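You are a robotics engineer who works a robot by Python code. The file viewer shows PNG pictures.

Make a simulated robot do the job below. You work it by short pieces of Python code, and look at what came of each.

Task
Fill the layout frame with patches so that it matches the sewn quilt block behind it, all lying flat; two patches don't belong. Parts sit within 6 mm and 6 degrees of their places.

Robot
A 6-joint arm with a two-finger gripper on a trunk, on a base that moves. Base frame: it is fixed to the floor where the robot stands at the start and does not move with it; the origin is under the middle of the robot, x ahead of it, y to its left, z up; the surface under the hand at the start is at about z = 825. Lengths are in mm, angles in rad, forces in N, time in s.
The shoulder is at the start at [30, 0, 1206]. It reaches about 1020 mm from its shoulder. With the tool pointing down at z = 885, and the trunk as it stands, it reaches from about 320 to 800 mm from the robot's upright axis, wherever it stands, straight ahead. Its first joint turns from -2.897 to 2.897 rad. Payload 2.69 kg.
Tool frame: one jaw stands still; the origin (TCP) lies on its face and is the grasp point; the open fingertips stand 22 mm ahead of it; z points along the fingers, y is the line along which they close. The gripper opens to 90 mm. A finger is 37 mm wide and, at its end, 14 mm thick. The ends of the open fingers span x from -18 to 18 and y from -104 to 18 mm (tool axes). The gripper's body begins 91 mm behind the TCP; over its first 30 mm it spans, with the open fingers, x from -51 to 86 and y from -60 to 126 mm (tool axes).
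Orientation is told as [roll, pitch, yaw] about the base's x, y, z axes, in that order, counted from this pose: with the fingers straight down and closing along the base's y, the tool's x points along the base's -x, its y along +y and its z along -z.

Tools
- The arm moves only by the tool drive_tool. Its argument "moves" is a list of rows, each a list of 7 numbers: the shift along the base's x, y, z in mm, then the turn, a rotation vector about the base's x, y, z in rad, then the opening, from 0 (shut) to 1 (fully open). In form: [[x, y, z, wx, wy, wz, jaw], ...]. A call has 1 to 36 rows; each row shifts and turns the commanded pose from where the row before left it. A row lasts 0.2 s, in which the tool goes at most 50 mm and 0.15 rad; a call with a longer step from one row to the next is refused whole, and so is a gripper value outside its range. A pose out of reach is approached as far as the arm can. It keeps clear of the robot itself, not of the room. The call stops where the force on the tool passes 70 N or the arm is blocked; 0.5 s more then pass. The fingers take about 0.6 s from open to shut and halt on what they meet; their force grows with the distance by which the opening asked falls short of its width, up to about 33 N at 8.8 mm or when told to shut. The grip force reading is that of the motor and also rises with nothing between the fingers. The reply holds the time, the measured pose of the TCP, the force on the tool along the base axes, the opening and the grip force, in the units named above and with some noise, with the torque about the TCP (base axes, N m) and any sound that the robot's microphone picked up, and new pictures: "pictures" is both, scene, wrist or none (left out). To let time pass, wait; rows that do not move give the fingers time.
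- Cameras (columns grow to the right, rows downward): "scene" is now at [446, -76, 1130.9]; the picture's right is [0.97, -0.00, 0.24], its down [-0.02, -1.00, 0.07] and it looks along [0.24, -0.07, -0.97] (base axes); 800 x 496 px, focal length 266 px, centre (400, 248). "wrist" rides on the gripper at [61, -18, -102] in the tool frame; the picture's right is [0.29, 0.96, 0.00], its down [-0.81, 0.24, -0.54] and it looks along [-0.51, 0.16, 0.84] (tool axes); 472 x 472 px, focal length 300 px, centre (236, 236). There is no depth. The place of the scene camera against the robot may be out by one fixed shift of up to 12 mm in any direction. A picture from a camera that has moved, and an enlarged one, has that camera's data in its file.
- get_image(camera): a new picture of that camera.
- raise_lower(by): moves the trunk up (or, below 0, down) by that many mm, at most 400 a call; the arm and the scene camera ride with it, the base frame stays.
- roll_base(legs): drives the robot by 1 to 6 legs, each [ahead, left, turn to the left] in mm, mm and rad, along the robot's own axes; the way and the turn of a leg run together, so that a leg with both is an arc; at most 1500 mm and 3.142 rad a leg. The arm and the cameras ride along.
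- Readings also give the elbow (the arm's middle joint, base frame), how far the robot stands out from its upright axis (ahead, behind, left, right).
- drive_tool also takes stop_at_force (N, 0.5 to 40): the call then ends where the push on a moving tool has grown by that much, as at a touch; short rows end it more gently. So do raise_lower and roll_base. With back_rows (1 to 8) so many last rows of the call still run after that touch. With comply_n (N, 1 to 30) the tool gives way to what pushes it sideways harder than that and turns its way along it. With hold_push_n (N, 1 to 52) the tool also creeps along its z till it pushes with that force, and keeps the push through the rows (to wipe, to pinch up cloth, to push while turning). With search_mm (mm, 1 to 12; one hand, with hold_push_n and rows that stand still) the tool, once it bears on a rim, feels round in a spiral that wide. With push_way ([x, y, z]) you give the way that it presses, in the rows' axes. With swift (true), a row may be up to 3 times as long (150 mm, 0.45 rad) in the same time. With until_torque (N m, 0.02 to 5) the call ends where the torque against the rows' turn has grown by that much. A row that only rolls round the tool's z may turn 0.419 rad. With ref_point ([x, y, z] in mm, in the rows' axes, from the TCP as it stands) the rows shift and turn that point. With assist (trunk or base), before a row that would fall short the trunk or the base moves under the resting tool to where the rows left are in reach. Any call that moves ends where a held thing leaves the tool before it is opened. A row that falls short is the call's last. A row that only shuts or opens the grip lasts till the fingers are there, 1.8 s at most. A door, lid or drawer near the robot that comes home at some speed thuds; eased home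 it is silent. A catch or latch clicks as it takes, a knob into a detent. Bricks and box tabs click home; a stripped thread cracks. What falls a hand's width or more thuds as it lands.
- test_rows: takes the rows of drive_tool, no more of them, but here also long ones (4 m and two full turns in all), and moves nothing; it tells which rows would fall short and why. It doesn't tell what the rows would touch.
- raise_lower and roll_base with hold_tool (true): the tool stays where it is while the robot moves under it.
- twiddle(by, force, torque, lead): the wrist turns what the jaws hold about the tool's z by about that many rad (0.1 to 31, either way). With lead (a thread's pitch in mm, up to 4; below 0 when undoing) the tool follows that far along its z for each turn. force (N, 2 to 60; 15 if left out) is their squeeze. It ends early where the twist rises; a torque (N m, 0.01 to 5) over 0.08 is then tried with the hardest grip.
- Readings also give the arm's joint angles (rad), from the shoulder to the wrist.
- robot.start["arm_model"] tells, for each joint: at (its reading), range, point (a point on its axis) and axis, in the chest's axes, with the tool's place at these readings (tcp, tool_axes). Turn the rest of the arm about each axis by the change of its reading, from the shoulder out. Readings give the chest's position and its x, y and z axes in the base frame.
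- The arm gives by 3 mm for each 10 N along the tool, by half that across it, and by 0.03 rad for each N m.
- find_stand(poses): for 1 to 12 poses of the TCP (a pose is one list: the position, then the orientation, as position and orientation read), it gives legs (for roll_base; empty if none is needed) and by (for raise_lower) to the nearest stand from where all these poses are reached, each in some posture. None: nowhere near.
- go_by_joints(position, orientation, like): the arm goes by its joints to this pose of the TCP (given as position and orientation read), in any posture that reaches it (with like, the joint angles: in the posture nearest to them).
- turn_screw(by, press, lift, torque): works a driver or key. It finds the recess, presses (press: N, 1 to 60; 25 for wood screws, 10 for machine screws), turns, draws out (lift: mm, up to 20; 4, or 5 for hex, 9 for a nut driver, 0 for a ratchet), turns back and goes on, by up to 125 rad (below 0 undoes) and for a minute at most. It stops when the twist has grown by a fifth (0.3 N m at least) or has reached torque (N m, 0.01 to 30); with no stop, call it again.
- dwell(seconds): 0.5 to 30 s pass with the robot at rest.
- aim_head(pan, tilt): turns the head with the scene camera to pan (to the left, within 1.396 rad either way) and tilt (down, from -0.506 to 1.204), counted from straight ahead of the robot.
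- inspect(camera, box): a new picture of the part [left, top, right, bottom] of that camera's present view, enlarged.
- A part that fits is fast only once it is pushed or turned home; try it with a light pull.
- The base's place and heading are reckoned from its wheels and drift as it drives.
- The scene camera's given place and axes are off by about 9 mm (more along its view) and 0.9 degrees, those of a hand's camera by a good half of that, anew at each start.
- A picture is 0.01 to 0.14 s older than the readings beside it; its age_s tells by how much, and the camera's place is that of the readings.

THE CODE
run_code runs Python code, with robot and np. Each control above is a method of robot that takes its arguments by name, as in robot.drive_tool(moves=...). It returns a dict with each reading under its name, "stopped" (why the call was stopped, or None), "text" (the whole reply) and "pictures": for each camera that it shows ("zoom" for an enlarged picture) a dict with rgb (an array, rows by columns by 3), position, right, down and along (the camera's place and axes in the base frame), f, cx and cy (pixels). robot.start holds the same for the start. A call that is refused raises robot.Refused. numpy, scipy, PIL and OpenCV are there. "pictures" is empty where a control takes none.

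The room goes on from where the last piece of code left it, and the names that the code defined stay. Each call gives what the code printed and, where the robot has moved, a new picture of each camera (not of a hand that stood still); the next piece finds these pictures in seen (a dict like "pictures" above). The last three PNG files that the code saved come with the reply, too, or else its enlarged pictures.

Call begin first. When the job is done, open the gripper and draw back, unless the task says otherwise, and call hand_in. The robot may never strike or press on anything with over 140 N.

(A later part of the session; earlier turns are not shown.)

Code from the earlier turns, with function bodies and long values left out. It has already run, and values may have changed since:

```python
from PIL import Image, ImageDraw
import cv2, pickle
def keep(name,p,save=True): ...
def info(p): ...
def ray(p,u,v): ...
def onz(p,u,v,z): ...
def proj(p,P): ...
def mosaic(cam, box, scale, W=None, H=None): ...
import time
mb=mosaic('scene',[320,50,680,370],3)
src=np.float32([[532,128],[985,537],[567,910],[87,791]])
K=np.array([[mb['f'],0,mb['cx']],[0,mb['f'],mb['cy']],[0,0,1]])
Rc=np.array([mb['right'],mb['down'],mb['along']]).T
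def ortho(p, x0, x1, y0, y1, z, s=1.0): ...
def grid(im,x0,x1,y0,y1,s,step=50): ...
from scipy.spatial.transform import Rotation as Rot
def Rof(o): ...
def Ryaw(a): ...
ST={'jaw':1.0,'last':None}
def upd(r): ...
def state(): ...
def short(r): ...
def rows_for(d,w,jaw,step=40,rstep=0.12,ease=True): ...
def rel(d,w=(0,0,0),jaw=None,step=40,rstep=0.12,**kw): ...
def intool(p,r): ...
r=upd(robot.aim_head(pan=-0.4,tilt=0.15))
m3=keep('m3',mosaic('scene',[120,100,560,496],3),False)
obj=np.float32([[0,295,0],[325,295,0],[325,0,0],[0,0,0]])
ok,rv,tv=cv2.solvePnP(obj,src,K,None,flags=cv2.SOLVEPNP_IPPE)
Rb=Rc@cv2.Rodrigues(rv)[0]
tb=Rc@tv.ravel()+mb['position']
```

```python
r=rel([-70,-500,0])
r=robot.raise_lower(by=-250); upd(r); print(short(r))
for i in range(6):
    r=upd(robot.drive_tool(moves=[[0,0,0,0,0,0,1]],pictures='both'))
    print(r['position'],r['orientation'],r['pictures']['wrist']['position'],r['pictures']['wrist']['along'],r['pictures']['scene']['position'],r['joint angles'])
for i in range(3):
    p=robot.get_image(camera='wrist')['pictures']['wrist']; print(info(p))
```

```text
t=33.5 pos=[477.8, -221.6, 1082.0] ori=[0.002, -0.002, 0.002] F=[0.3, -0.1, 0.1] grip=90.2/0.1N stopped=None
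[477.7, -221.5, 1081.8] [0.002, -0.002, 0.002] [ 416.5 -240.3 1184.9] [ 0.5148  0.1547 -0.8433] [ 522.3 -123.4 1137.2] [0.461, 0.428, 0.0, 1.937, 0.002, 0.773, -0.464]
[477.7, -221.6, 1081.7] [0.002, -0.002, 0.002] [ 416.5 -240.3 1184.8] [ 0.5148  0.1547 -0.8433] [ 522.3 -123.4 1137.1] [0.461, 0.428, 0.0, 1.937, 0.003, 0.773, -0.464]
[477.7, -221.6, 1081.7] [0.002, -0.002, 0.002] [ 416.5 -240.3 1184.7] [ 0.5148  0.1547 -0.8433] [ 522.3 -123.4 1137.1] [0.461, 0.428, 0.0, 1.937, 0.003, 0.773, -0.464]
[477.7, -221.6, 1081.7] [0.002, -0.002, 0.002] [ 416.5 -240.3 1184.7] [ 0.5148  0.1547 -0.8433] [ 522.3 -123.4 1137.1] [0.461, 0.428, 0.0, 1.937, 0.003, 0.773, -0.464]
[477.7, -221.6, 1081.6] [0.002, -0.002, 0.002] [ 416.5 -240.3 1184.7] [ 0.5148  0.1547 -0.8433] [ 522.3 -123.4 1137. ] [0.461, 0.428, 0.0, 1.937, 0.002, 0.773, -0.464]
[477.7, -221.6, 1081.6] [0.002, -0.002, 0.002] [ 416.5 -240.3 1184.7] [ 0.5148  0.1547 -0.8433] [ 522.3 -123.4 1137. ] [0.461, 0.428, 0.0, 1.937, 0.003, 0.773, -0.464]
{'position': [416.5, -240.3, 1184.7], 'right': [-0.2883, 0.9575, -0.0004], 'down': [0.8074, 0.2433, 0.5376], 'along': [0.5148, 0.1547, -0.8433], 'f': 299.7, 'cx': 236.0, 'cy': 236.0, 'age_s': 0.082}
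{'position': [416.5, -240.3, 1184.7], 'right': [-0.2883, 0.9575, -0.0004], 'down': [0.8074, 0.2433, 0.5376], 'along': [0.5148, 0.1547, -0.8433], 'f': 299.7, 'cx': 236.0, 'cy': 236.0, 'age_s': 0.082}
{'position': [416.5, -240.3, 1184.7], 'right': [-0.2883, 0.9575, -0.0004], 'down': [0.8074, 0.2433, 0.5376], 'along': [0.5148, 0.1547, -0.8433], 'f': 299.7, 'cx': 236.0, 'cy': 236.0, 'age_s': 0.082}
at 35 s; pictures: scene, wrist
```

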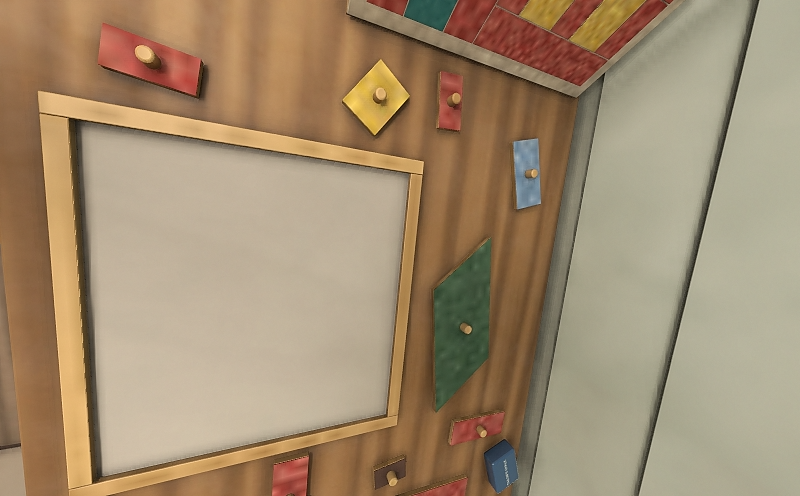

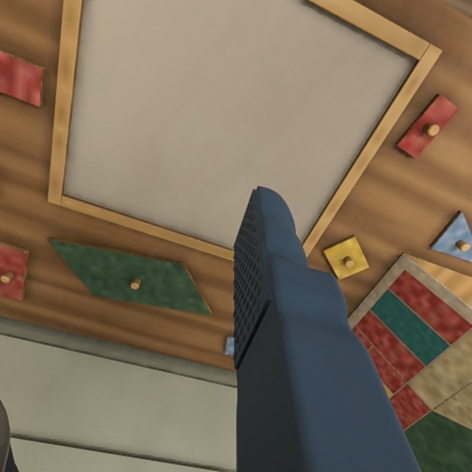

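```python
def cur():
    r=ST['last']; return np.array(r['position']),Rof(r['orientation'])
def goto(pos,R,step=40,rstep=0.12,**kw):
    p,Rc_=cur()
    w=Rot.from_matrix(R@Rc_.T).as_rotvec()
    return rel(np.array(pos,float)-p,w,step=step,rstep=rstep,**kw)
def settle(n=2,**kw):
    return upd(robot.drive_tool(moves=[[0,0,0,0,0,0,ST['jaw']]]*n,**kw))
def snap(cam,scale=2,box=None):
    W,H=(800,496) if cam=='scene' else (472,472)
    p=mosaic2(cam,box or [0,0,W,H],scale); p['cam']=cam
    r=ST['last']; p['tcp']=np.array(r['position']); p['ori']=np.array(r['orientation']); p['head']=r['head pan, tilt']; p['base']=r['robot x, y, heading']; p['q']=r['joint angles']
    return p
def mosaic2(cam,box,scale):
    W,H=(800,496) if cam=='scene' else (472,472)
    tw,th=int(round(W/scale)),int(round(H/scale))
    l,t,r_,b=[int(round(v)) for v in box]
    l=max(l,0);t=max(t,0);r_=min(r_,W);b=min(b,H)
    nx=int(np.ceil((r_-l)/tw-0.02)); ny=int(np.ceil((b-t)/th-0.02))
    OW,OH=int((r_-l)*scale),int((b-t)*scale)
    acc=np.zeros((OH,OW,3),np.float32); cnt=np.zeros((OH,OW),np.float32)
    f0=265.9 if cam=='scene' else 299.7
    out=None
    for x in np.linspace(l,max(l,r_-tw),max(nx,1)):
        for y in np.linspace(t,max(t,b-th),max(ny,1)):
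            x=int(round(min(x,W-tw))); y=int(round(min(y,H-th)))
            z=robot.inspect(camera=cam,box=[x,y,x+tw,y+th])['pictures']['zoom']
            if out is None:
                out={k:v for k,v in z.items() if k!='rgb'}; out['f']=f0*scale; out['cx']=(W/2-l)*scale; out['cy']=(H/2-t)*scale
            s=out['f']/z['f']
            M=np.array([[s,0,out['cx']-s*z['cx']+0.5*s-0.5],[0,s,out['cy']-s*z['cy']+0.5*s-0.5]])
            acc+=cv2.warpAffine(z['rgb'].astype(np.float32),M,(OW,OH),flags=cv2.INTER_LINEAR)
            cnt+=cv2.warpAffine(np.ones(z['rgb'].shape[:2],np.float32),M,(OW,OH),flags=cv2.INTER_LINEAR)
    out['rgb']=np.clip(acc/np.maximum(cnt,1e-3)[...,None],0,255).astype(np.uint8)
    return out
def blank():
    Image.new('RGB',(8,8)).save('x.png')
CAL=[]
poses=[([450,-230,1080],[0,0,0],(-0.2,0.3)),([480,-200,1000],[0,0,0.8],(0,0.3)),([520,-250,1060],[0,0,1.6],(0.1,0.4)),
       ([500,-200,1050],[0,0.3,0.3],(-0.4,0.3)),([480,-180,1040],[0,0,-0.8],(0,0.3)),([500,-200,1080],[0,0,-1.6],(0,0.5)),
       ([500,-230,970],[0,0,-2.3],(0,0.4)),([560,-300,960],[0.2,0,-1.0],(0.3,0.2)),([560,-140,940],[0,0,0],(-0.3,0.0)),([420,-320,950],[-0.15,0.1,0.4],(0.2,0.5))]
t0=time.time()
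for pos,o,h in poses:
    r=goto(pos,Rof(o)); upd(robot.aim_head(pan=h[0],tilt=h[1])); r=settle(3)
    print(short(r))
    CAL.append(snap('wrist',2)); CAL.append(snap('scene',2))
print(time.time()-t0)
ims=[cv2.resize(p['rgb'],(300,300) if p['cam']=='wrist' else (484,300),interpolation=cv2.INTER_AREA) for p in CAL]
Image.fromarray(np.vstack([np.hstack(ims[i:i+4]) for i in range(0,20,4)])).save('cal.png')
```

```text
t=37.7 pos=[449.7, -229.3, 1079.7] ori=[0.002, -0.002, 0.002] F=[0.5, -0.6, 0.1] grip=90.2/0.0N stopped=None
t=41.8 pos=[479.3, -199.8, 1000.9] ori=[0.0, 0.006, 0.797] F=[-0.1, 0.1, -0.1] grip=90.2/0.0N stopped=None
t=46.0 pos=[519.5, -250.7, 1058.9] ori=[-0.004, -0.004, 1.598] F=[0.6, -0.1, -0.5] grip=90.2/0.1N stopped=None
t=51.3 pos=[500.1, -198.9, 1050.7] ori=[0.002, 0.3, 0.303] F=[0.0, -0.5, -0.1] grip=90.2/0.1N stopped=None
t=56.1 pos=[479.9, -180.4, 1040.1] ori=[0.0, 0.006, -0.801] F=[1.0, 0.1, -1.2] grip=90.2/0.0N stopped=None
t=60.4 pos=[499.5, -198.4, 1079.3] ori=[-0.002, -0.001, -1.599] F=[0.2, -0.1, -0.2] grip=90.2/0.1N stopped=None
t=64.4 pos=[501.2, -231.7, 970.0] ori=[0.002, 0.002, -2.301] F=[-0.2, 1.3, 0.1] grip=90.2/0.0N stopped=None
t=69.6 pos=[560.6, -298.6, 961.5] ori=[0.199, -0.004, -1.003] F=[0.0, 0.0, -1.3] grip=90.2/0.0N stopped=None
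t=74.8 pos=[558.6, -141.1, 938.1] ori=[0.003, -0.001, 0.002] F=[-0.2, -0.3, -0.2] grip=90.2/0.0N stopped=None
t=79.3 pos=[422.6, -320.6, 950.4] ori=[-0.154, 0.1, 0.4] F=[0.1, -0.4, -0.2] grip=90.2/0.2N stopped=None
126.00548768043518
at 79 s; pictures: scene, wrist, cal.png
```

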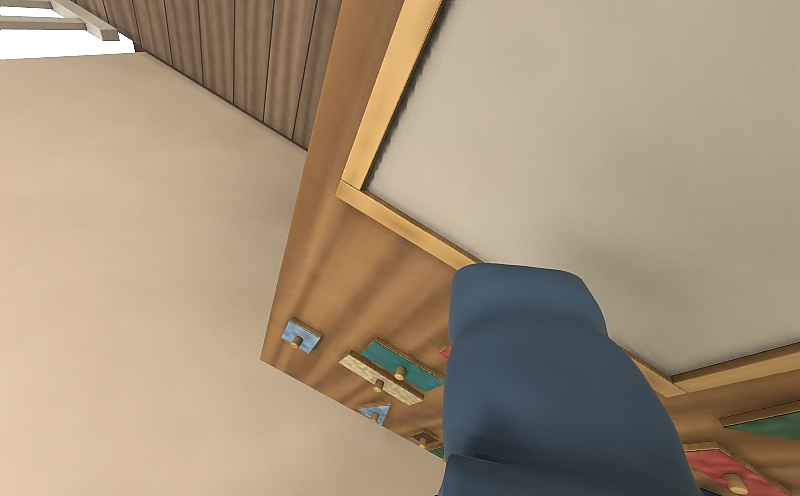

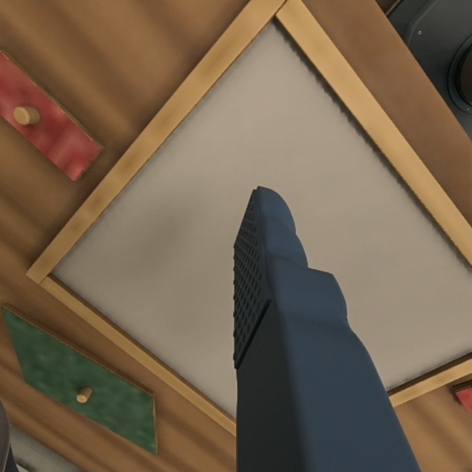

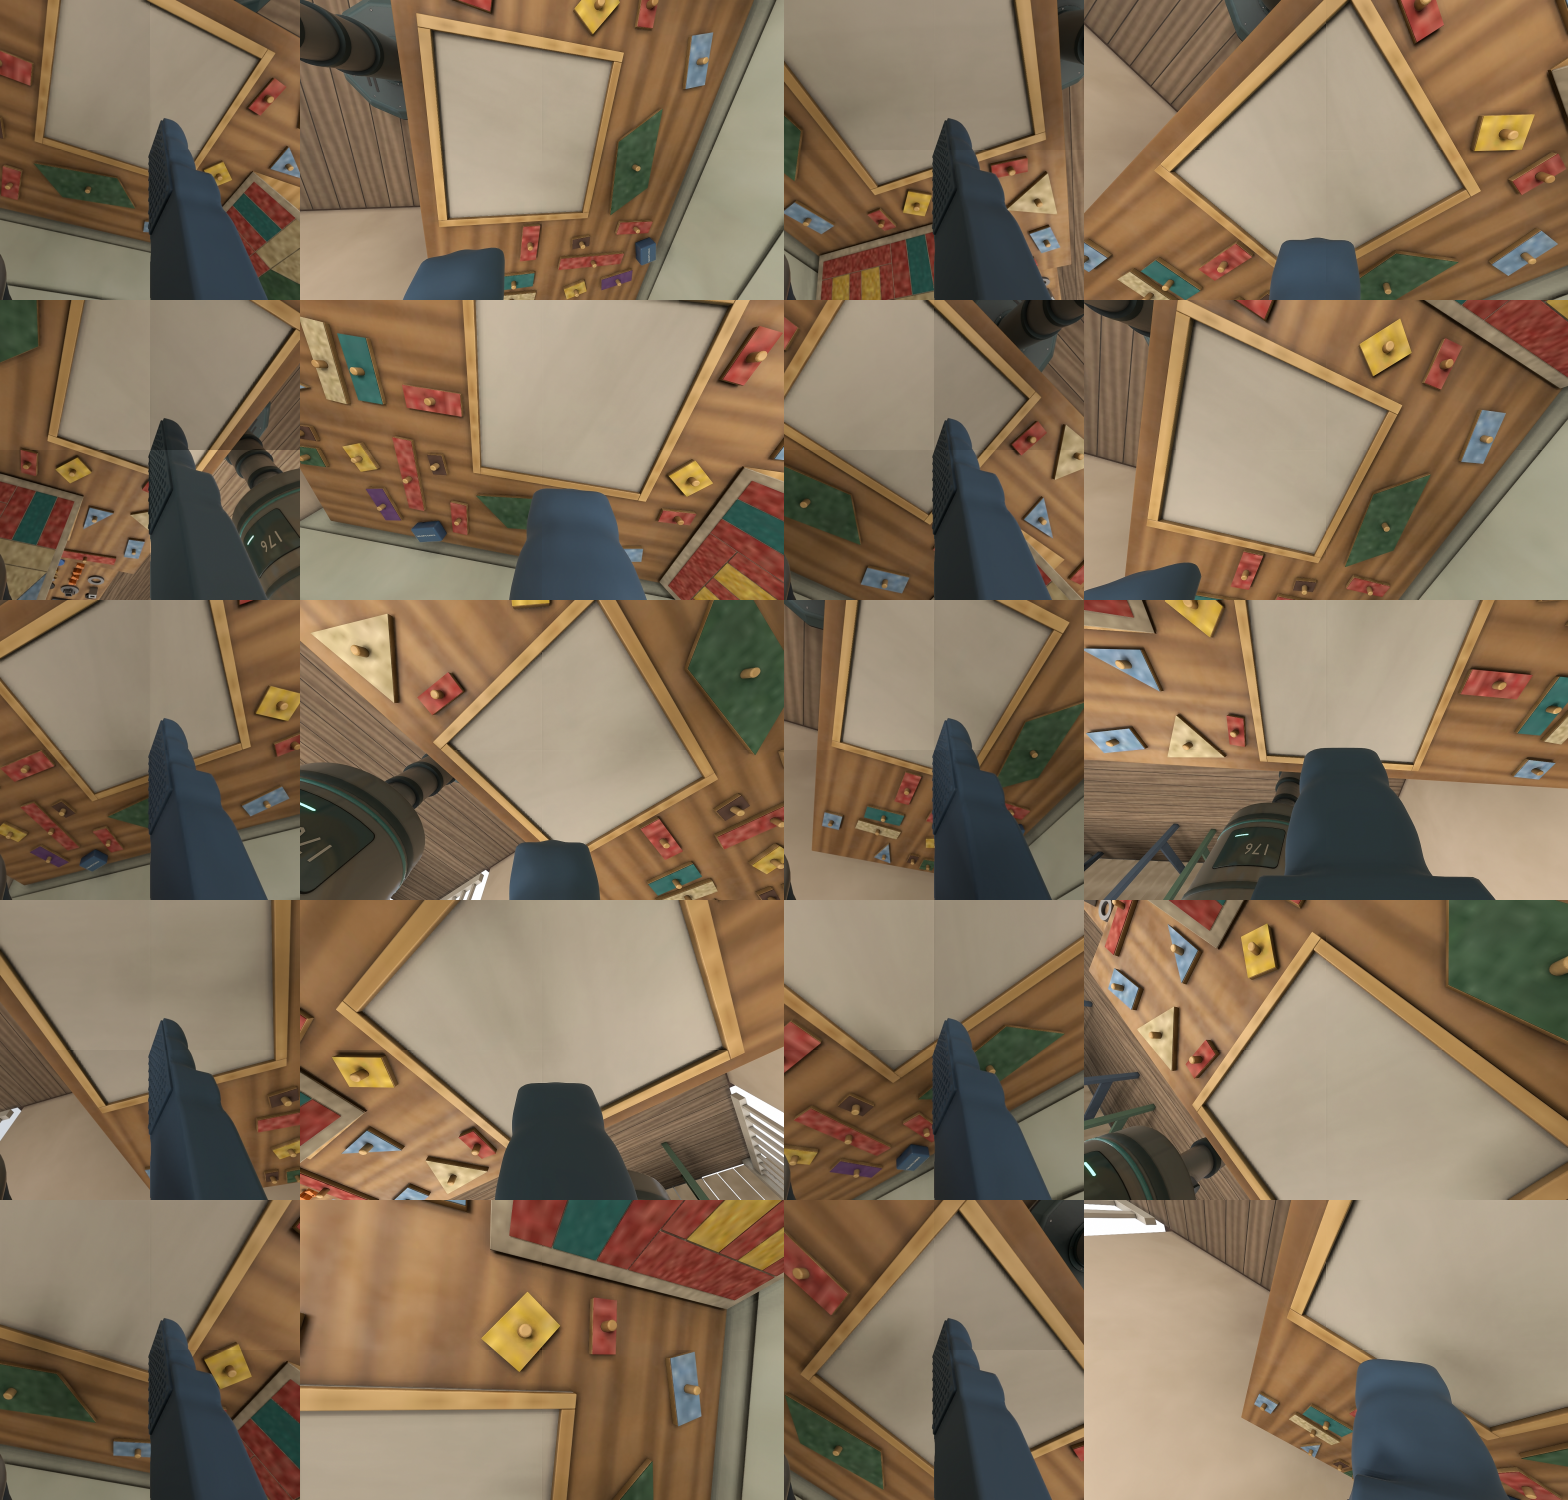

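```python
r=goto([440,-70,930],Ryaw(0.0)); upd(robot.aim_head(pan=0.1,tilt=0.2)); r=settle(3); print(short(r))
a=snap('scene',2); b=snap('wrist',2); CAL+= [b,a]
keep('a',a); keep('b',b)
```

```text
t=83.6 pos=[439.5, -70.4, 928.0] ori=[0.001, 0.001, -0.001] F=[-0.5, 0.1, 0.7] grip=90.2/0.0N stopped=None
at 84 s; pictures: scene, wrist, a.png, b.png
```

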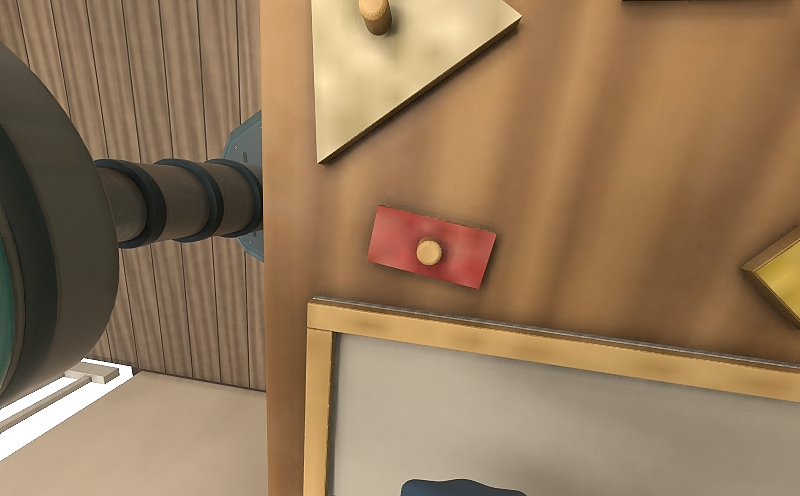

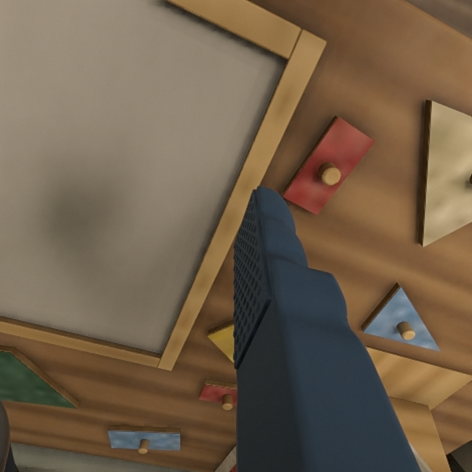

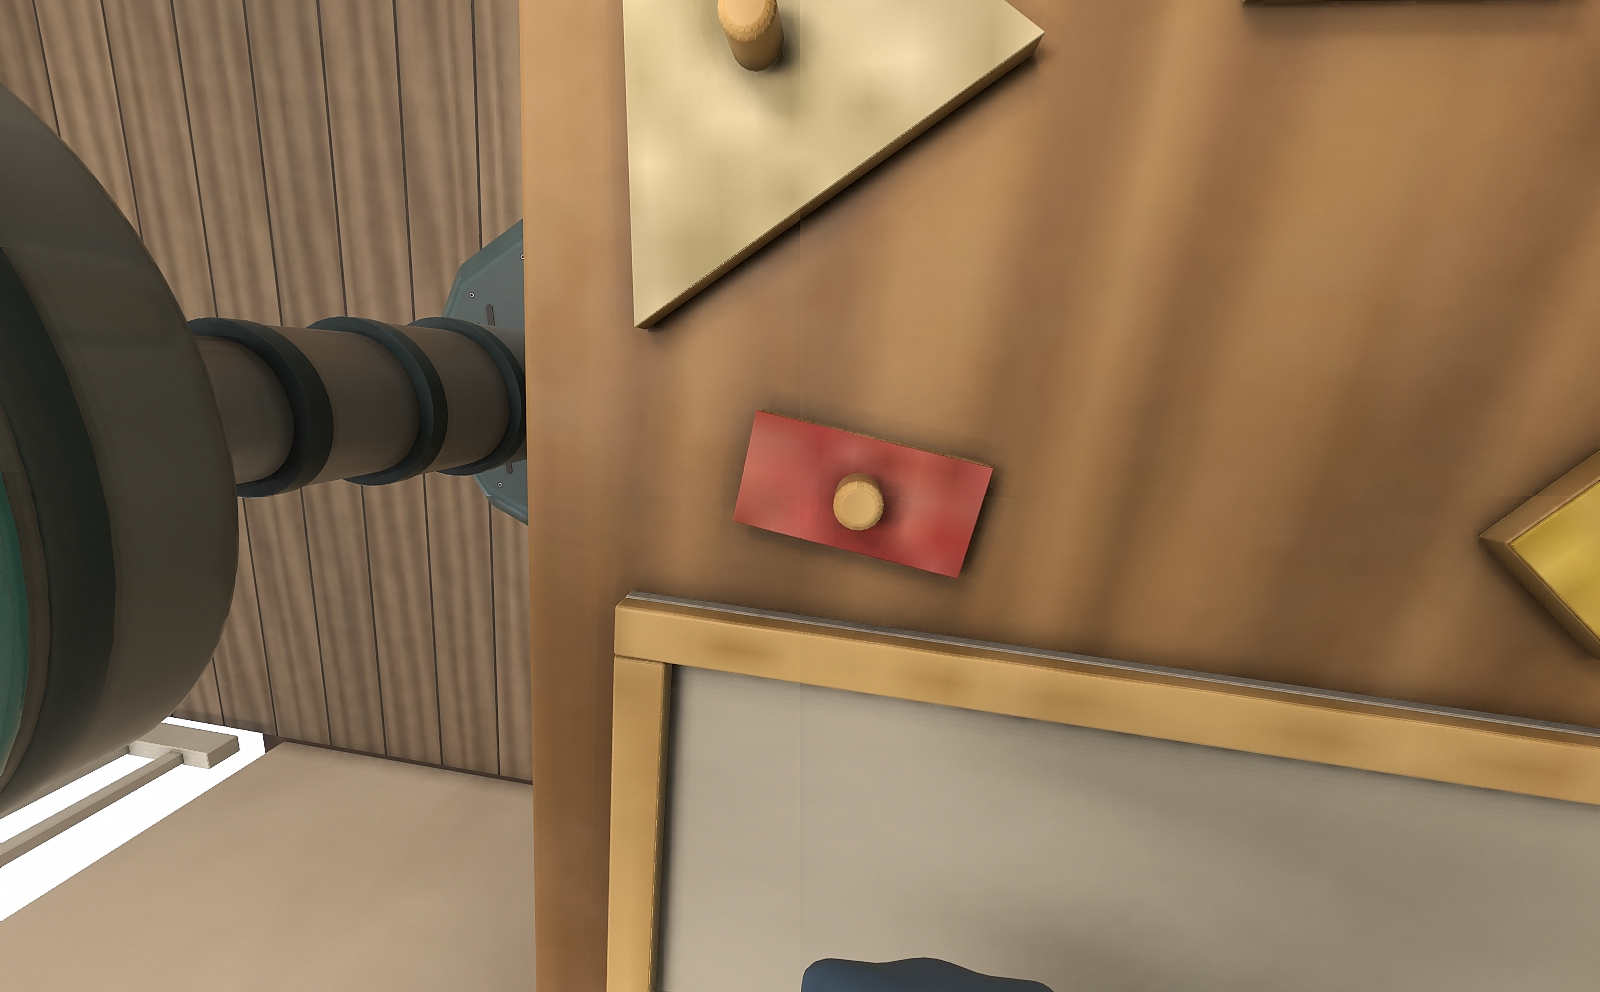

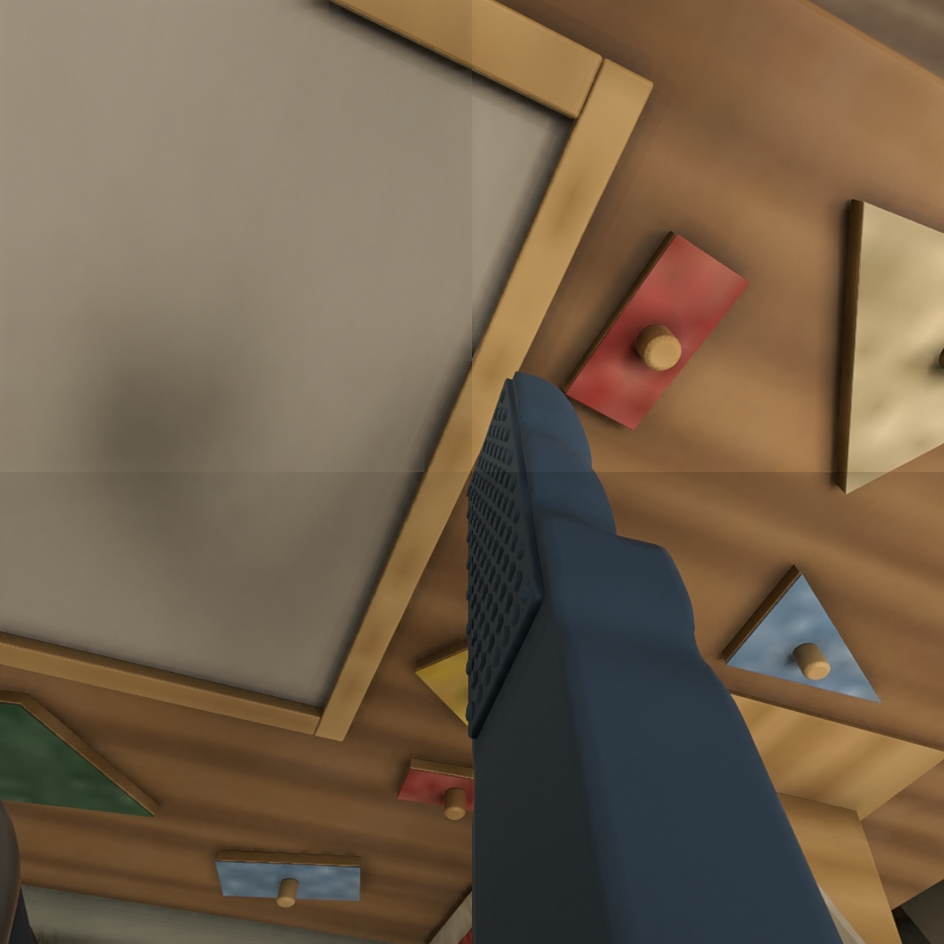

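```python
from scipy.optimize import least_squares
from scipy import ndimage as ndi
def o1xy(L): return np.array([[280+u/1.2,500-v/1.2] for u,v in L])
def o2xy(L): return np.array([[250+u/1.4,-350-v/1.4] for u,v in L])
POLY={'rsA':o1xy([(148,572),(222,588),(214,624),(140,607)]),'yA':o1xy([(423,550),(464,588),(412,645),(370,607)]),
'rsB':o1xy([(513,548),(552,548),(551,626),(513,626)]),'bB':o1xy([(660,632),(716,622),(735,736),(680,746)]),
'green':o1xy([(622,797),(630,1024),(519,1104),(511,878)]),'rmA':o1xy([(255,1100),(302,1105),(289,1224),(242,1220)]),
'rmB':o1xy([(558,1139),(680,1157),(674,1202),(552,1185)]),'rlB':o1xy([(367,1243),(594,1275),(587,1320),(361,1288)]),
'tt':o1xy([(113,391),(226,471),(109,544)]),'btA':o1xy([(361,349),(356,463),(279,461)]),
'teal':o2xy([(234,283),(375,301),(367,365),(226,346)]),'yB':o2xy([(492,420),(577,402),(592,465),(507,485)])}
def ccw(P):
    a=np.sum(P[:,0]*np.roll(P[:,1],-1)-P[:,1]*np.roll(P[:,0],-1)); return P if a>0 else P[::-1].copy()
POLY={k:ccw(v) for k,v in POLY.items()}
def camR(p):
    M=np.array([p['right'],p['down'],p['along']],float).T
    U,_,Vt=np.linalg.svd(M); return U@Vt
def withpose(p,pos,R):
    q=dict(p); q['position']=np.array(pos); q['right'],q['down'],q['along']=R[:,0],R[:,1],R[:,2]; return q
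def corr(p,c):
    R=camR(p); pos=np.array(p['position'])+R@c[:3]
    if len(c)>6: pos=pos+c[6:9]
    if len(c)>9: pos=pos+Rof(p['ori'])@c[9:12]
    return withpose(p,pos,R@Rot.from_rotvec(c[3:6]).as_matrix())
def sample(p,uv):
    sh=uv.shape[:-1]; u=(uv.reshape(-1,2)-0.5).astype(np.float32)
    im=p['rgb']; H,W=im.shape[:2]
    ok=(u[:,0]>=0)&(u[:,0]<=W-1)&(u[:,1]>=0)&(u[:,1]<=H-1)
    out=np.stack([ndi.map_coordinates(im[...,k],[u[:,1],u[:,0]],order=1,output=np.float32,mode='nearest') for k in range(3)],-1)
    return out.reshape(sh+(3,)),ok.reshape(sh)
def chroma(c):
    c=c+6.0; return np.stack([np.log(c[...,0]/c[...,1]),np.log(c[...,2]/c[...,1])],-1)
def edge_pts(p,V3,rng,spacing=4.0,margin=3.0,thr=0.16):
    """V3: ccw (seen from above) 3D polygon of a fabric top; gives [(edge index,u,v)]"""
    out=[]; n=len(V3); cen=V3.mean(0)
    nz=np.cross(V3[1]-V3[0],V3[2]-V3[1]); nz/=np.linalg.norm(nz)
    for i in range(n):
        A,B=V3[i],V3[(i+1)%n]; L=np.linalg.norm(B-A); t=(B-A)/L; nn=np.cross(t,nz)
        ts=np.arange(margin,L-margin+1e-6,spacing); 
        P=A+ts[:,None]*t
        if np.min((P-p['position'])@p['along'])<20: continue
        pxmm=np.linalg.norm(proj(p,P+nn)-proj(p,P),axis=1).mean()
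        ds=min(0.5/pxmm,0.25); pad=max(0.8,2.5/pxmm)
        s=np.arange(-rng-pad,rng+pad,ds)
        Q=P[:,None,:]+s[None,:,None]*nn
        c=0; ok=True
        for dt in (-0.6,0,0.6):
            c_,ok_=sample(p,proj(p,Q+dt*t)); c=c+c_/3; ok=ok&ok_
        k=max(2,int(round(pad/ds)))
        for j in range(len(ts)):
            if not ok[j].all(): continue
            ch=chroma(c[j]); d=np.linalg.norm(ch[2*k:]-ch[:-2*k],axis=1)
            g=np.linalg.norm(ndi.gaussian_filter1d(ch,max(1,0.8/pxmm/ds),axis=0,order=1),axis=1)
            g=g[k:-k]
            if len(g)<3: continue
            pk=[m for m in range(1,len(g)-1) if g[m]>=g[m-1] and g[m]>g[m+1] and d[m]>thr and g[m]>0.45*g.max()]
            if not pk: continue
            m=pk[0]+k
            # refine on rgb: half level between inside and outside
            h=max(2,int(round(1.8/pxmm/ds))); lo=max(m-h,0); hi=min(m+h,len(s)-1)
            ci,co=c[j,lo],c[j,hi]; e=co-ci
            if e@e<100: continue
            fr=np.clip((c[j,lo:hi+1]-ci)@e/(e@e),0,1)
            se=s[hi]-np.trapezoid(fr,s[lo:hi+1]) if hasattr(np,'trapezoid') else s[hi]-np.trapz(fr,s[lo:hi+1])
            uv=proj(p,P[j]+se*nn); out.append((i,uv[0],uv[1]))
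    return np.array(out).reshape(-1,3)
def backz(p,uv,z):
    d=np.array(p['along'])+np.outer((uv[:,0]-p['cx'])/p['f'],p['right'])+np.outer((uv[:,1]-p['cy'])/p['f'],p['down'])
    o=np.array(p['position']); return o+d*((z-o[2])/d[:,2])[:,None]
def line_res(p,V3,E):
    uv=proj(p,V3); i=E[:,0].astype(int); A=uv[i]; B=uv[(i+1)%len(V3)]
    t=B-A; t/=np.linalg.norm(t,axis=1)[:,None]; d=E[:,1:3]-A
    return d[:,0]*t[:,1]-d[:,1]*t[:,0]
names=list(POLY); CC={'wrist':np.zeros(6),'scene':np.zeros(12)}; ZT=831.0
def v3(P,z): return np.c_[P,np.full(len(P),z)]
def collect(rng):
    obs=[]
    for vi,p in enumerate(CAL):
        q=corr(p,CC[p['cam']])
        for k in names:
            V=v3(POLY[k],ZT); d=V.mean(0)-q['position']
            if -d[2]/np.linalg.norm(d)<0.45 or d@q['along']<50: continue
            E=edge_pts(q,V,rng,spacing=6)
            if len(E)>5: obs.append((vi,k,E))
    return obs
def BA(obs,fs):
    global ZT
    x0=np.r_[CC['wrist'],CC['scene'],ZT,np.concatenate([POLY[k].ravel() for k in names])]
    def unpack(x):
        P={};i=19
        for k in names: n=POLY[k].size; P[k]=x[i:i+n].reshape(-1,2); i+=n
        return {'wrist':x[:6],'scene':x[6:18]},x[18],P
    def f(x):
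        C,z,P=unpack(x); Q=[corr(p,C[p['cam']]) for p in CAL]
        return np.concatenate([line_res(Q[vi],v3(P[k],z),E) for vi,k,E in obs]+[0.02*x[6:9],0.02*x[12:18],0.02*(x[19:]-x0[19:])])
    sc=np.ones(len(x0)); sc[3:6]=sc[9:12]=0.005
    s=least_squares(f,x0,loss='cauchy',f_scale=fs,x_scale=sc,max_nfev=30)
    C,ZT,P=unpack(s.x); CC.update(C); POLY.update(P)
    print('n',len(s.fun),'med',np.median(np.abs(s.fun)),'z',ZT,{k:np.round(v,4).tolist() for k,v in C.items()})
for rng,fs in ((9,4),(5,2),(2.5,1),(1.8,0.7)):
    obs=collect(rng); BA(obs,fs)
for vi,p in enumerate(CAL):
    q=corr(p,CC[p['cam']]); rr=[line_res(q,v3(POLY[k],ZT),E) for v,k,E in obs if v==vi]
    if rr: rr=np.concatenate(rr); print(vi,p['cam'],len(rr),np.round(np.median(np.abs(rr)),2))
for k in names: print(k,np.round(POLY[k].mean(0),1),np.round(np.linalg.norm(POLY[k]-np.roll(POLY[k],-1,0),axis=1),2))
```

```text
n 2677 med 0.4189926235909329 z 829.7134120281212 {'wrist': [-2.2872, -2.8672, -0.8937, 0.0019, 0.0005, 0.0113], 'scene': [-0.3939, 3.1042, 5.2296, -0.0186, -0.0069, 0.0, 1.0255, 6.3226, -2.7839, 0.4956, -1.4402, -1.2931]}
n 4016 med 0.30331649702029484 z 828.5313009981588 {'wrist': [-1.9661, -3.9389, 0.3733, 0.0013, -0.0008, 0.0119], 'scene': [-0.2489, 5.489, 5.3305, -0.0213, -0.0083, -0.0004, 0.869, 6.3502, -3.4326, 0.2309, 1.0231, -0.0169]}
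n 4108 med 0.26953901029054883 z 828.5122418337196 {'wrist': [-2.0918, -4.0528, 0.5792, 0.0012, -0.0006, 0.0122], 'scene': [-0.1244, 5.3709, 5.1787, -0.0213, -0.0084, -0.0003, 0.8273, 6.3082, -3.4724, 0.3058, 0.8446, 0.1289]}
n 4027 med 0.24687738924018543 z 828.6370488455923 {'wrist': [-2.2199, -3.8866, 0.487, 0.0015, -0.0002, 0.0122], 'scene': [-0.1471, 5.3918, 5.1814, -0.0213, -0.0085, -0.0003, 0.7995, 6.3189, -3.4039, 0.2838, 0.8699, 0.076]}
0 wrist 248 0.56
1 scene 398 0.14
2 wrist 153 0.58
3 scene 180 0.26
4 wrist 131 0.26
5 scene 385 0.14
6 wrist 213 0.23
7 scene 306 0.18
8 wrist 257 0.59
9 scene 260 0.18
10 wrist 222 0.38
11 scene 193 0.14
12 wrist 31 0.67
13 scene 59 0.4
14 wrist 191 0.32
15 scene 149 0.26
16 wrist 116 0.29
17 scene 107 0.19
18 wrist 137 0.42
19 scene 6 0.21
20 wrist 126 0.5
21 scene 58 0.39
rsA [428.1  -8.2] [63.4  31.38 62.99 31.37]
yA [622.2  -9.4] [47.35 63.49 47.29 63.46]
rsB [715.9  -1. ] [31.81 63.03 31.73 63.33]
bB [851.1 -81.7] [48.36 95.25 48.27 95.34]
green [ 748.3 -301.1] [191.76 114.96 191.81 115.15]
rmA [ 501.7 -479.5] [ 39.32 103.68  39.33 103.93]
rmB [ 787.9 -485.4] [104.11  36.15 103.66  40.28]
rlB [ 673.3 -580.7] [191.71  39.61 191.72  39.28]
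tt [404.   82.2] [152.99  69.56 141.45]
btA [552.1 132.1] [ 63.12  95.11 113.96]
teal [ 457.4 -596.4] [103.27  48.12 103.26  48.43]
yB [ 630.5 -684.4] [63.15 47.35 63.4  48.65]
at 84 s; pictures: none, as the robot has not moved
```

```python
names.remove('tt'); obs=collect(1.5)
def BA2(obs,extra):
    x0=np.r_[CC['wrist'][:6],np.zeros(3),CC['scene'][:9],ZT,np.zeros(4),np.concatenate([POLY[k].ravel() for k in names])]
    def unpack(x):
        P={};i=23
        for k in names: n=POLY[k].size; P[k]=x[i:i+n].reshape(-1,2); i+=n
        w=x[:9].copy()
        if 'ws' not in extra: w[6:]=0
        return {'wrist':w,'scene':x[9:18]},x[18],P,x[19:23]
    def f(x,split=False):
        C,z,P,e=unpack(x); Q=[corr(p,C[p['cam']]) for p in CAL]; out=[]
        for vi,k,E in obs:
            q=Q[vi]; j=0 if q['cam']=='wrist' else 2
            E2=E.copy(); n=(E[:,1:3]-[q['cx'],q['cy']])/q['f']
            n=n*(1+(e[j] if 'f' in extra else 0)+(e[j+1] if 'k' in extra else 0)*(n**2).sum(1))[:,None]
            E2[:,1:3]=n*q['f']+[q['cx'],q['cy']]
            out.append(line_res(q,v3(P[k],z),E2))
        if split: return out
        return np.concatenate(out+[0.02*x[6:9],0.02*(x[19:]-x0[19:])])
    sc=np.ones(len(x0)); sc[3:6]=sc[12:15]=0.005; sc[19:23]=0.005
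    s=least_squares(f,x0,loss='cauchy',f_scale=0.5,x_scale=sc,max_nfev=40)
    C,z,P,e=unpack(s.x); o=f(s.x,True)
    print(extra,'cost',round(s.cost,1),'z',round(z,2),np.round(e,4),{k:np.round(v,4).tolist() for k,v in C.items()})
    for cam in ('wrist','scene'): print('  ',cam,np.median(np.abs(np.concatenate([a for a,(vi,k,E) in zip(o,obs) if CAL[vi]['cam']==cam]))))
    return C,z,P,e
R1=BA2(obs,[]); R2=BA2(obs,['ws']); R3=BA2(obs,['ws','f']); R4=BA2(obs,['ws','f','k'])
```

```text
[] cost 214.8 z 828.76 [ 0. -0.  0. -0.] {'wrist': [-2.295, -3.7693, 0.5006, 0.0018, -0.0001, 0.0126, 0.0, 0.0, 0.0], 'scene': [-0.3429, 4.7299, 4.6667, -0.0213, -0.0087, -0.0001, 0.7862, 6.3157, -3.7482]}
   wrist 0.36578004144377374
   scene 0.16115113620098503
['ws'] cost 214.8 z 828.6 [-0. -0. -0. -0.] {'wrist': [-2.295, -3.7693, 0.5006, 0.0018, -0.0001, 0.0126, 0.1175, 0.0036, -0.1608], 'scene': [-0.3429, 4.7299, 4.6667, -0.0213, -0.0087, -0.0001, 0.9036, 6.3193, -3.909]}
   wrist 0.36579239800148144
   scene 0.16116009561812972
['ws', 'f'] cost 213.6 z 828.69 [-0.0005  0.      0.0009 -0.    ] {'wrist': [-2.2842, -3.8455, 0.3493, 0.0016, -0.0001, 0.0126, 0.1043, 0.0049, -0.031], 'scene': [-0.352, 4.7501, 4.9167, -0.0211, -0.0086, -0.0002, 0.8942, 6.3333, -3.7886]}
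   wrist 0.36196306980396287
   scene 0.16444159061687458
['ws', 'f', 'k'] cost 213.0 z 828.62 [-0.0008  0.0007  0.0011  0.0002] {'wrist': [-2.2785, -3.8525, 0.4148, 0.0015, -0.0001, 0.0126, 0.0874, 0.0087, -0.0805], 'scene': [-0.3368, 4.7272, 5.0926, -0.0212, -0.0087, -0.0002, 0.8851, 6.3517, -3.8096]}
   wrist 0.3500775086888499
   scene 0.16429077578766915
at 84 s; pictures: none, as the robot has not moved
```

```python
C,ZT,P,e=R1; CC={'wrist':C['wrist'][:6],'scene':C['scene'][:9]}; POLY.update(P)
W_in=np.array([Rof(p['ori']).T@(p['position']-p['tcp']) for p in CAL if p['cam']=='wrist']); print(W_in.mean(0),W_in.std(0))
for vi,p in enumerate(CAL):
    q=corr(p,CC[p['cam']]); ob=[(k,E) for v,k,E in obs if v==vi]
    if sum(len(E) for k,E in ob)<100: continue
    def f(x):
        q2=withpose(q,q['position']+x[:3],camR(q))
        return np.concatenate([line_res(q2,v3(POLY[k],ZT),E) for k,E in ob])
    s=least_squares(f,np.zeros(3),loss='cauchy',f_scale=0.5)
    pw=CAL[vi-vi%2]; dd=pw['position']-pw['tcp']-Rof(pw['ori'])@W_in.mean(0)
    print(vi,p['cam'],np.round(s.x,2),np.round(np.median(np.abs(s.fun)),2),'cam-tcp',np.round(dd,2))
q=corr(CAL[1],CC['scene']); 
grid(ortho(q,300,720,-450,-10,832,2.5),300,720,-450,-10,2.5).save('a.png')
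```

```text
[  60.78068956  -18.44018484 -101.91560255] [0.68633615 0.73405248 0.82691601]
0 wrist [-0.14  0.13 -0.41] 0.26 cam-tcp [-1.15 -0.03  0.54]
1 scene [-0.01 -0.01  0.05] 0.12 cam-tcp [-1.15 -0.03  0.54]
2 wrist [-0.05 -0.33  0.89] 0.18 cam-tcp [ 0.16  0.02 -0.88]
3 scene [ 0.13 -0.01 -0.05] 0.29 cam-tcp [ 0.16  0.02 -0.88]
4 wrist [ 0.05  0.57 -0.23] 0.16 cam-tcp [1.81 0.38 0.16]
5 scene [-0.03 -0.03 -0.04] 0.15 cam-tcp [1.81 0.38 0.16]
6 wrist [-0.1  -0.3   0.29] 0.24 cam-tcp [ 0.62 -0.06 -0.29]
7 scene [-0.05  0.01  0.03] 0.14 cam-tcp [ 0.62 -0.06 -0.29]
8 wrist [-0.52 -0.67  0.38] 0.2 cam-tcp [ 0.82  0.73 -0.48]
9 scene [0.05 0.07 0.02] 0.12 cam-tcp [ 0.82  0.73 -0.48]
10 wrist [ 0.28 -0.13  0.03] 0.24 cam-tcp [ 0.61  0.73 -0.29]
11 scene [-0.04  0.08  0.1 ] 0.12 cam-tcp [ 0.61  0.73 -0.29]
14 wrist [-0.04  0.28  0.03] 0.25 cam-tcp [ 0.52 -0.01 -1.21]
15 scene [ 0.07  0.33 -0.26] 0.19 cam-tcp [ 0.52 -0.01 -1.21]
16 wrist [-0.11 -0.12  0.18] 0.18 cam-tcp [0.64 0.47 1.1 ]
17 scene [ 0.03  0.02 -0.08] 0.21 cam-tcp [0.64 0.47 1.1 ]
18 wrist [-0.4   0.16  0.38] 0.38 cam-tcp [ 1.07  0.21 -0.89]
at 84 s; pictures: a.png
```

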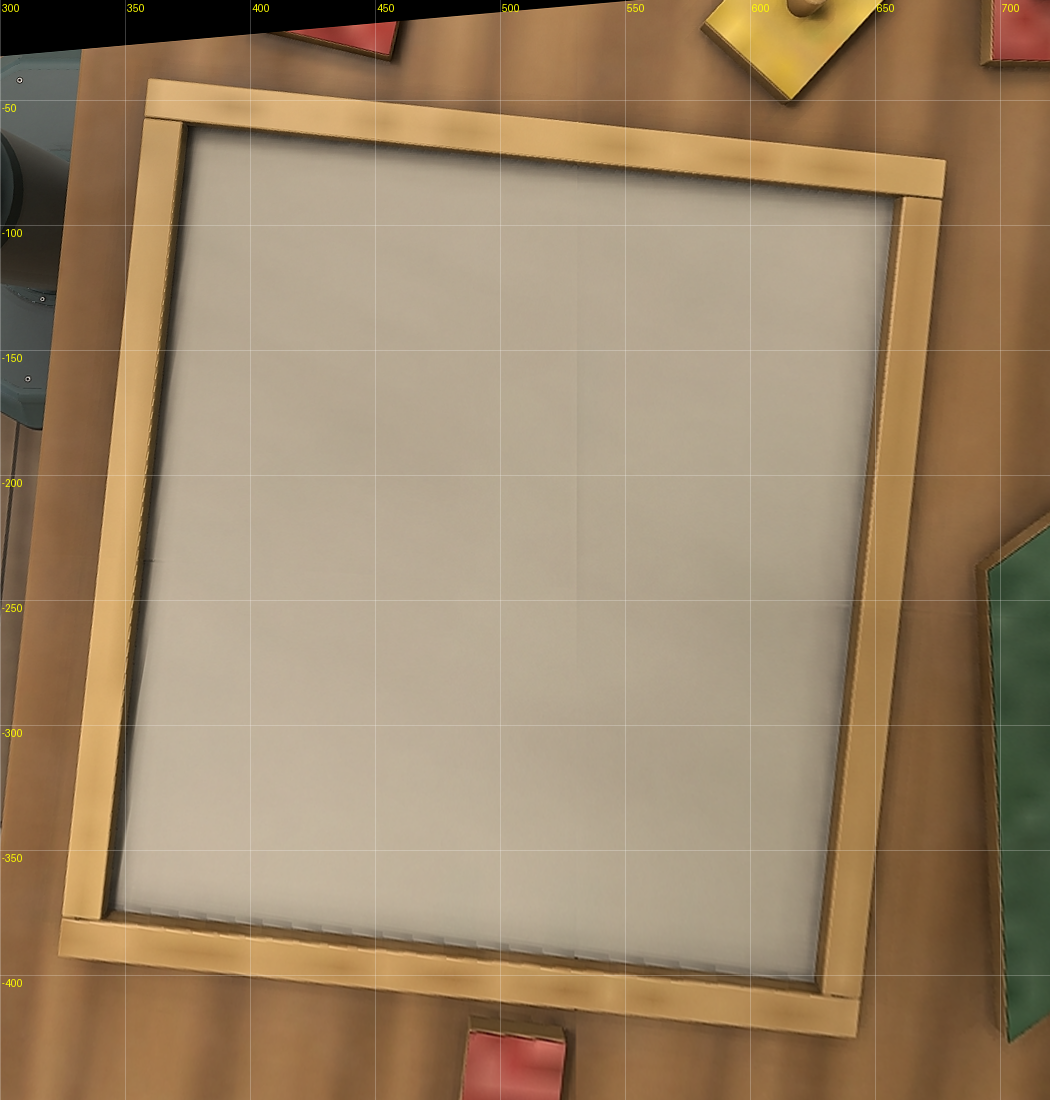

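```python
r=rel([0,-80,60]); upd(robot.aim_head(pan=0.0,tilt=0.45))
CAL1=CAL; CAL=[]
poses=[([450,-130,1050],[0,0,0]),([480,-200,1000],[0,0,0.8]),([560,-330,960],[0,0,1.6]),([620,-120,930],[0,0,1.0]),
       ([620,-60,900],[0,0,0.0]),([440,-20,890],[0,0,-0.1]),([430,-40,910],[0,0,1.5]),([460,-60,930],[0,0,-1.2]),([500,-380,930],[0,0,-1.4]),([500,-470,890],[0,0,-0.6]),([690,-300,900],[0,0,-0.2]),([640,-280,960],[0,0,-2.2]),([500,-200,1060],[0,0,-1.6])]
for pos,o in poses:
    r=goto(pos,Rof(o)); r=settle(3)
    print(short(r),r['head pan, tilt'],r['chest position'])
    CAL.append(snap('wrist',2)); CAL.append(snap('scene',2))
ims=[cv2.resize(p['rgb'],(200,200) if p['cam']=='wrist' else (322,200),interpolation=cv2.INTER_AREA) for p in CAL]
ims+= [np.zeros_like(ims[0]),np.zeros_like(ims[1])]*2
Image.fromarray(np.vstack([np.hstack(ims[i:i+6]) for i in range(0,30,6)])).save('cal.png')
for i in range(0,len(CAL),2):
    s=corr(CAL[i+1],CC['scene']); Rs=camR(s); w=CAL[i]
    print(np.round(Rs.T@(w['position']-s['position']),2),np.round(Rot.from_matrix(Rs.T@camR(w)).as_rotvec(),4),np.round(Rs.T@(w['tcp']-s['position']),2),np.round(Rot.from_matrix(Rs.T@Rof(w['ori'])).as_rotvec(),4))
```

```text
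t=88.7 pos=[451.3, -130.0, 1049.4] ori=[0.004, 0.002, 0.001] F=[0.4, -0.1, -0.7] grip=90.2/0.0N stopped=None [0.0, 0.452] [2.9, -0.3, 1208.1]
t=91.7 pos=[476.2, -200.6, 1000.4] ori=[-0.006, -0.004, 0.795] F=[1.2, -0.7, 1.6] grip=90.2/0.1N stopped=None [0.0, 0.452] [3.2, -0.8, 1208.1]
t=94.9 pos=[562.9, -330.3, 961.2] ori=[0.005, 0.001, 1.602] F=[0.5, 0.1, -0.1] grip=90.2/0.0N stopped=None [0.0, 0.452] [4.1, -3.5, 1208.8]
t=97.8 pos=[617.4, -119.2, 928.0] ori=[0.0, -0.003, 1.002] F=[0.2, 0.8, -0.2] grip=90.2/0.1N stopped=None [0.0, 0.452] [4.0, -0.4, 1208.5]
t=101.4 pos=[620.5, -58.9, 900.6] ori=[-0.003, 0.002, -0.004] F=[-0.6, -0.3, 0.2] grip=90.2/0.1N stopped=None [0.0, 0.452] [4.1, 0.0, 1208.5]
t=104.7 pos=[441.5, -19.7, 891.0] ori=[-0.005, 0.0, -0.096] F=[0.0, 0.3, -0.6] grip=90.2/0.1N stopped=None [0.0, 0.452] [3.2, 0.3, 1208.2]
t=109.1 pos=[429.5, -40.7, 909.1] ori=[0.004, -0.002, 1.499] F=[0.1, -0.3, 0.8] grip=90.2/0.0N stopped=None [0.0, 0.452] [3.1, 0.1, 1208.2]
t=115.5 pos=[461.3, -60.0, 930.6] ori=[-0.001, 0.0, -1.199] F=[0.3, -0.1, -0.2] grip=90.2/0.0N stopped=None [0.0, 0.452] [3.1, -0.0, 1208.2]
t=119.8 pos=[499.5, -380.5, 930.0] ori=[-0.002, 0.003, -1.4] F=[0.1, 0.7, 0.5] grip=90.2/0.1N stopped=None [0.0, 0.452] [4.1, -3.5, 1207.6]
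t=122.8 pos=[500.3, -467.5, 891.6] ori=[0.005, -0.005, -0.602] F=[-0.5, -0.7, 0.4] grip=90.2/0.0N stopped=None [0.0, 0.452] [3.8, -3.1, 1208.0]
t=126.0 pos=[688.8, -301.2, 898.7] ori=[-0.001, 0.003, -0.202] F=[-0.2, 0.5, 0.0] grip=90.2/0.0N stopped=None [0.0, 0.452] [4.8, -2.3, 1208.9]
t=131.0 pos=[640.2, -279.9, 961.7] ori=[0.001, 0.001, -2.194] F=[0.2, 0.7, -0.5] grip=90.2/0.1N stopped=None [0.0, 0.452] [4.4, -2.1, 1208.9]
t=133.8 pos=[500.7, -200.8, 1061.4] ori=[0.001, 0.003, -1.605] F=[-0.1, 0.2, 0.5] grip=90.2/0.1N stopped=None [0.0, 0.452] [2.6, -0.4, 1209.8]
[-61.35  98.88 -15.46] [-0.0709  0.9319 -1.6192] [ 0.83 36.   66.52] [ 0.0142 -0.7371  3.0512]
[-65.62  97.82 -16.65] [-0.0736  0.9331 -1.6181] [-5.21 33.2  65.93] [ 0.0157 -0.7364  3.0524]
[-67.72  93.38 -18.17] [-0.07    0.933  -1.6195] [-5.61 30.46 64.06] [ 0.0151 -0.7356  3.0535]
[-65.31  95.35 -16.37] [-0.0707  0.9323 -1.6201] [-5.57 33.32 65.75] [ 0.0122 -0.7358  3.0519]
[-60.97  99.66 -15.39] [-0.0706  0.9309 -1.618 ] [-0.82 35.93 66.75] [ 0.0154 -0.7363  3.0538]
[-60.78  99.16 -15.61] [-0.0733  0.9307 -1.619 ] [ 0.23 35.91 65.86] [ 0.0127 -0.7361  3.0527]
[-68.02  92.49 -17.98] [-0.0734  0.9317 -1.6191] [-5.52 30.04 64.35] [ 0.0151 -0.7355  3.0527]
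[-55.86  95.03 -16.71] [-0.0731  0.9317 -1.6184] [ 6.55 32.11 65.16] [ 0.0155 -0.7343  3.0518]
[-53.72  95.53 -18.13] [-0.0711  0.9309 -1.6192] [ 6.79 31.97 64.85] [ 0.013  -0.7353  3.0523]
[-56.97  98.36 -16.37] [-0.0709  0.9313 -1.6202] [ 4.28 34.01 65.39] [ 0.0145 -0.7345  3.0529]
[-60.2   99.14 -15.87] [-0.0734  0.9325 -1.6187] [ 1.29 35.55 66.6 ] [ 0.0135 -0.7364  3.054 ]
[-54.89  90.17 -20.56] [-0.0715  0.9303 -1.6195] [ 6.63 28.1  62.31] [ 0.0159 -0.7377  3.0523]
[-55.19  93.86 -18.89] [-0.0725  0.9318 -1.6179] [ 7.88 31.64 62.73] [ 0.0124 -0.7342  3.0522]
at 134 s; pictures: scene, wrist, cal.png
```

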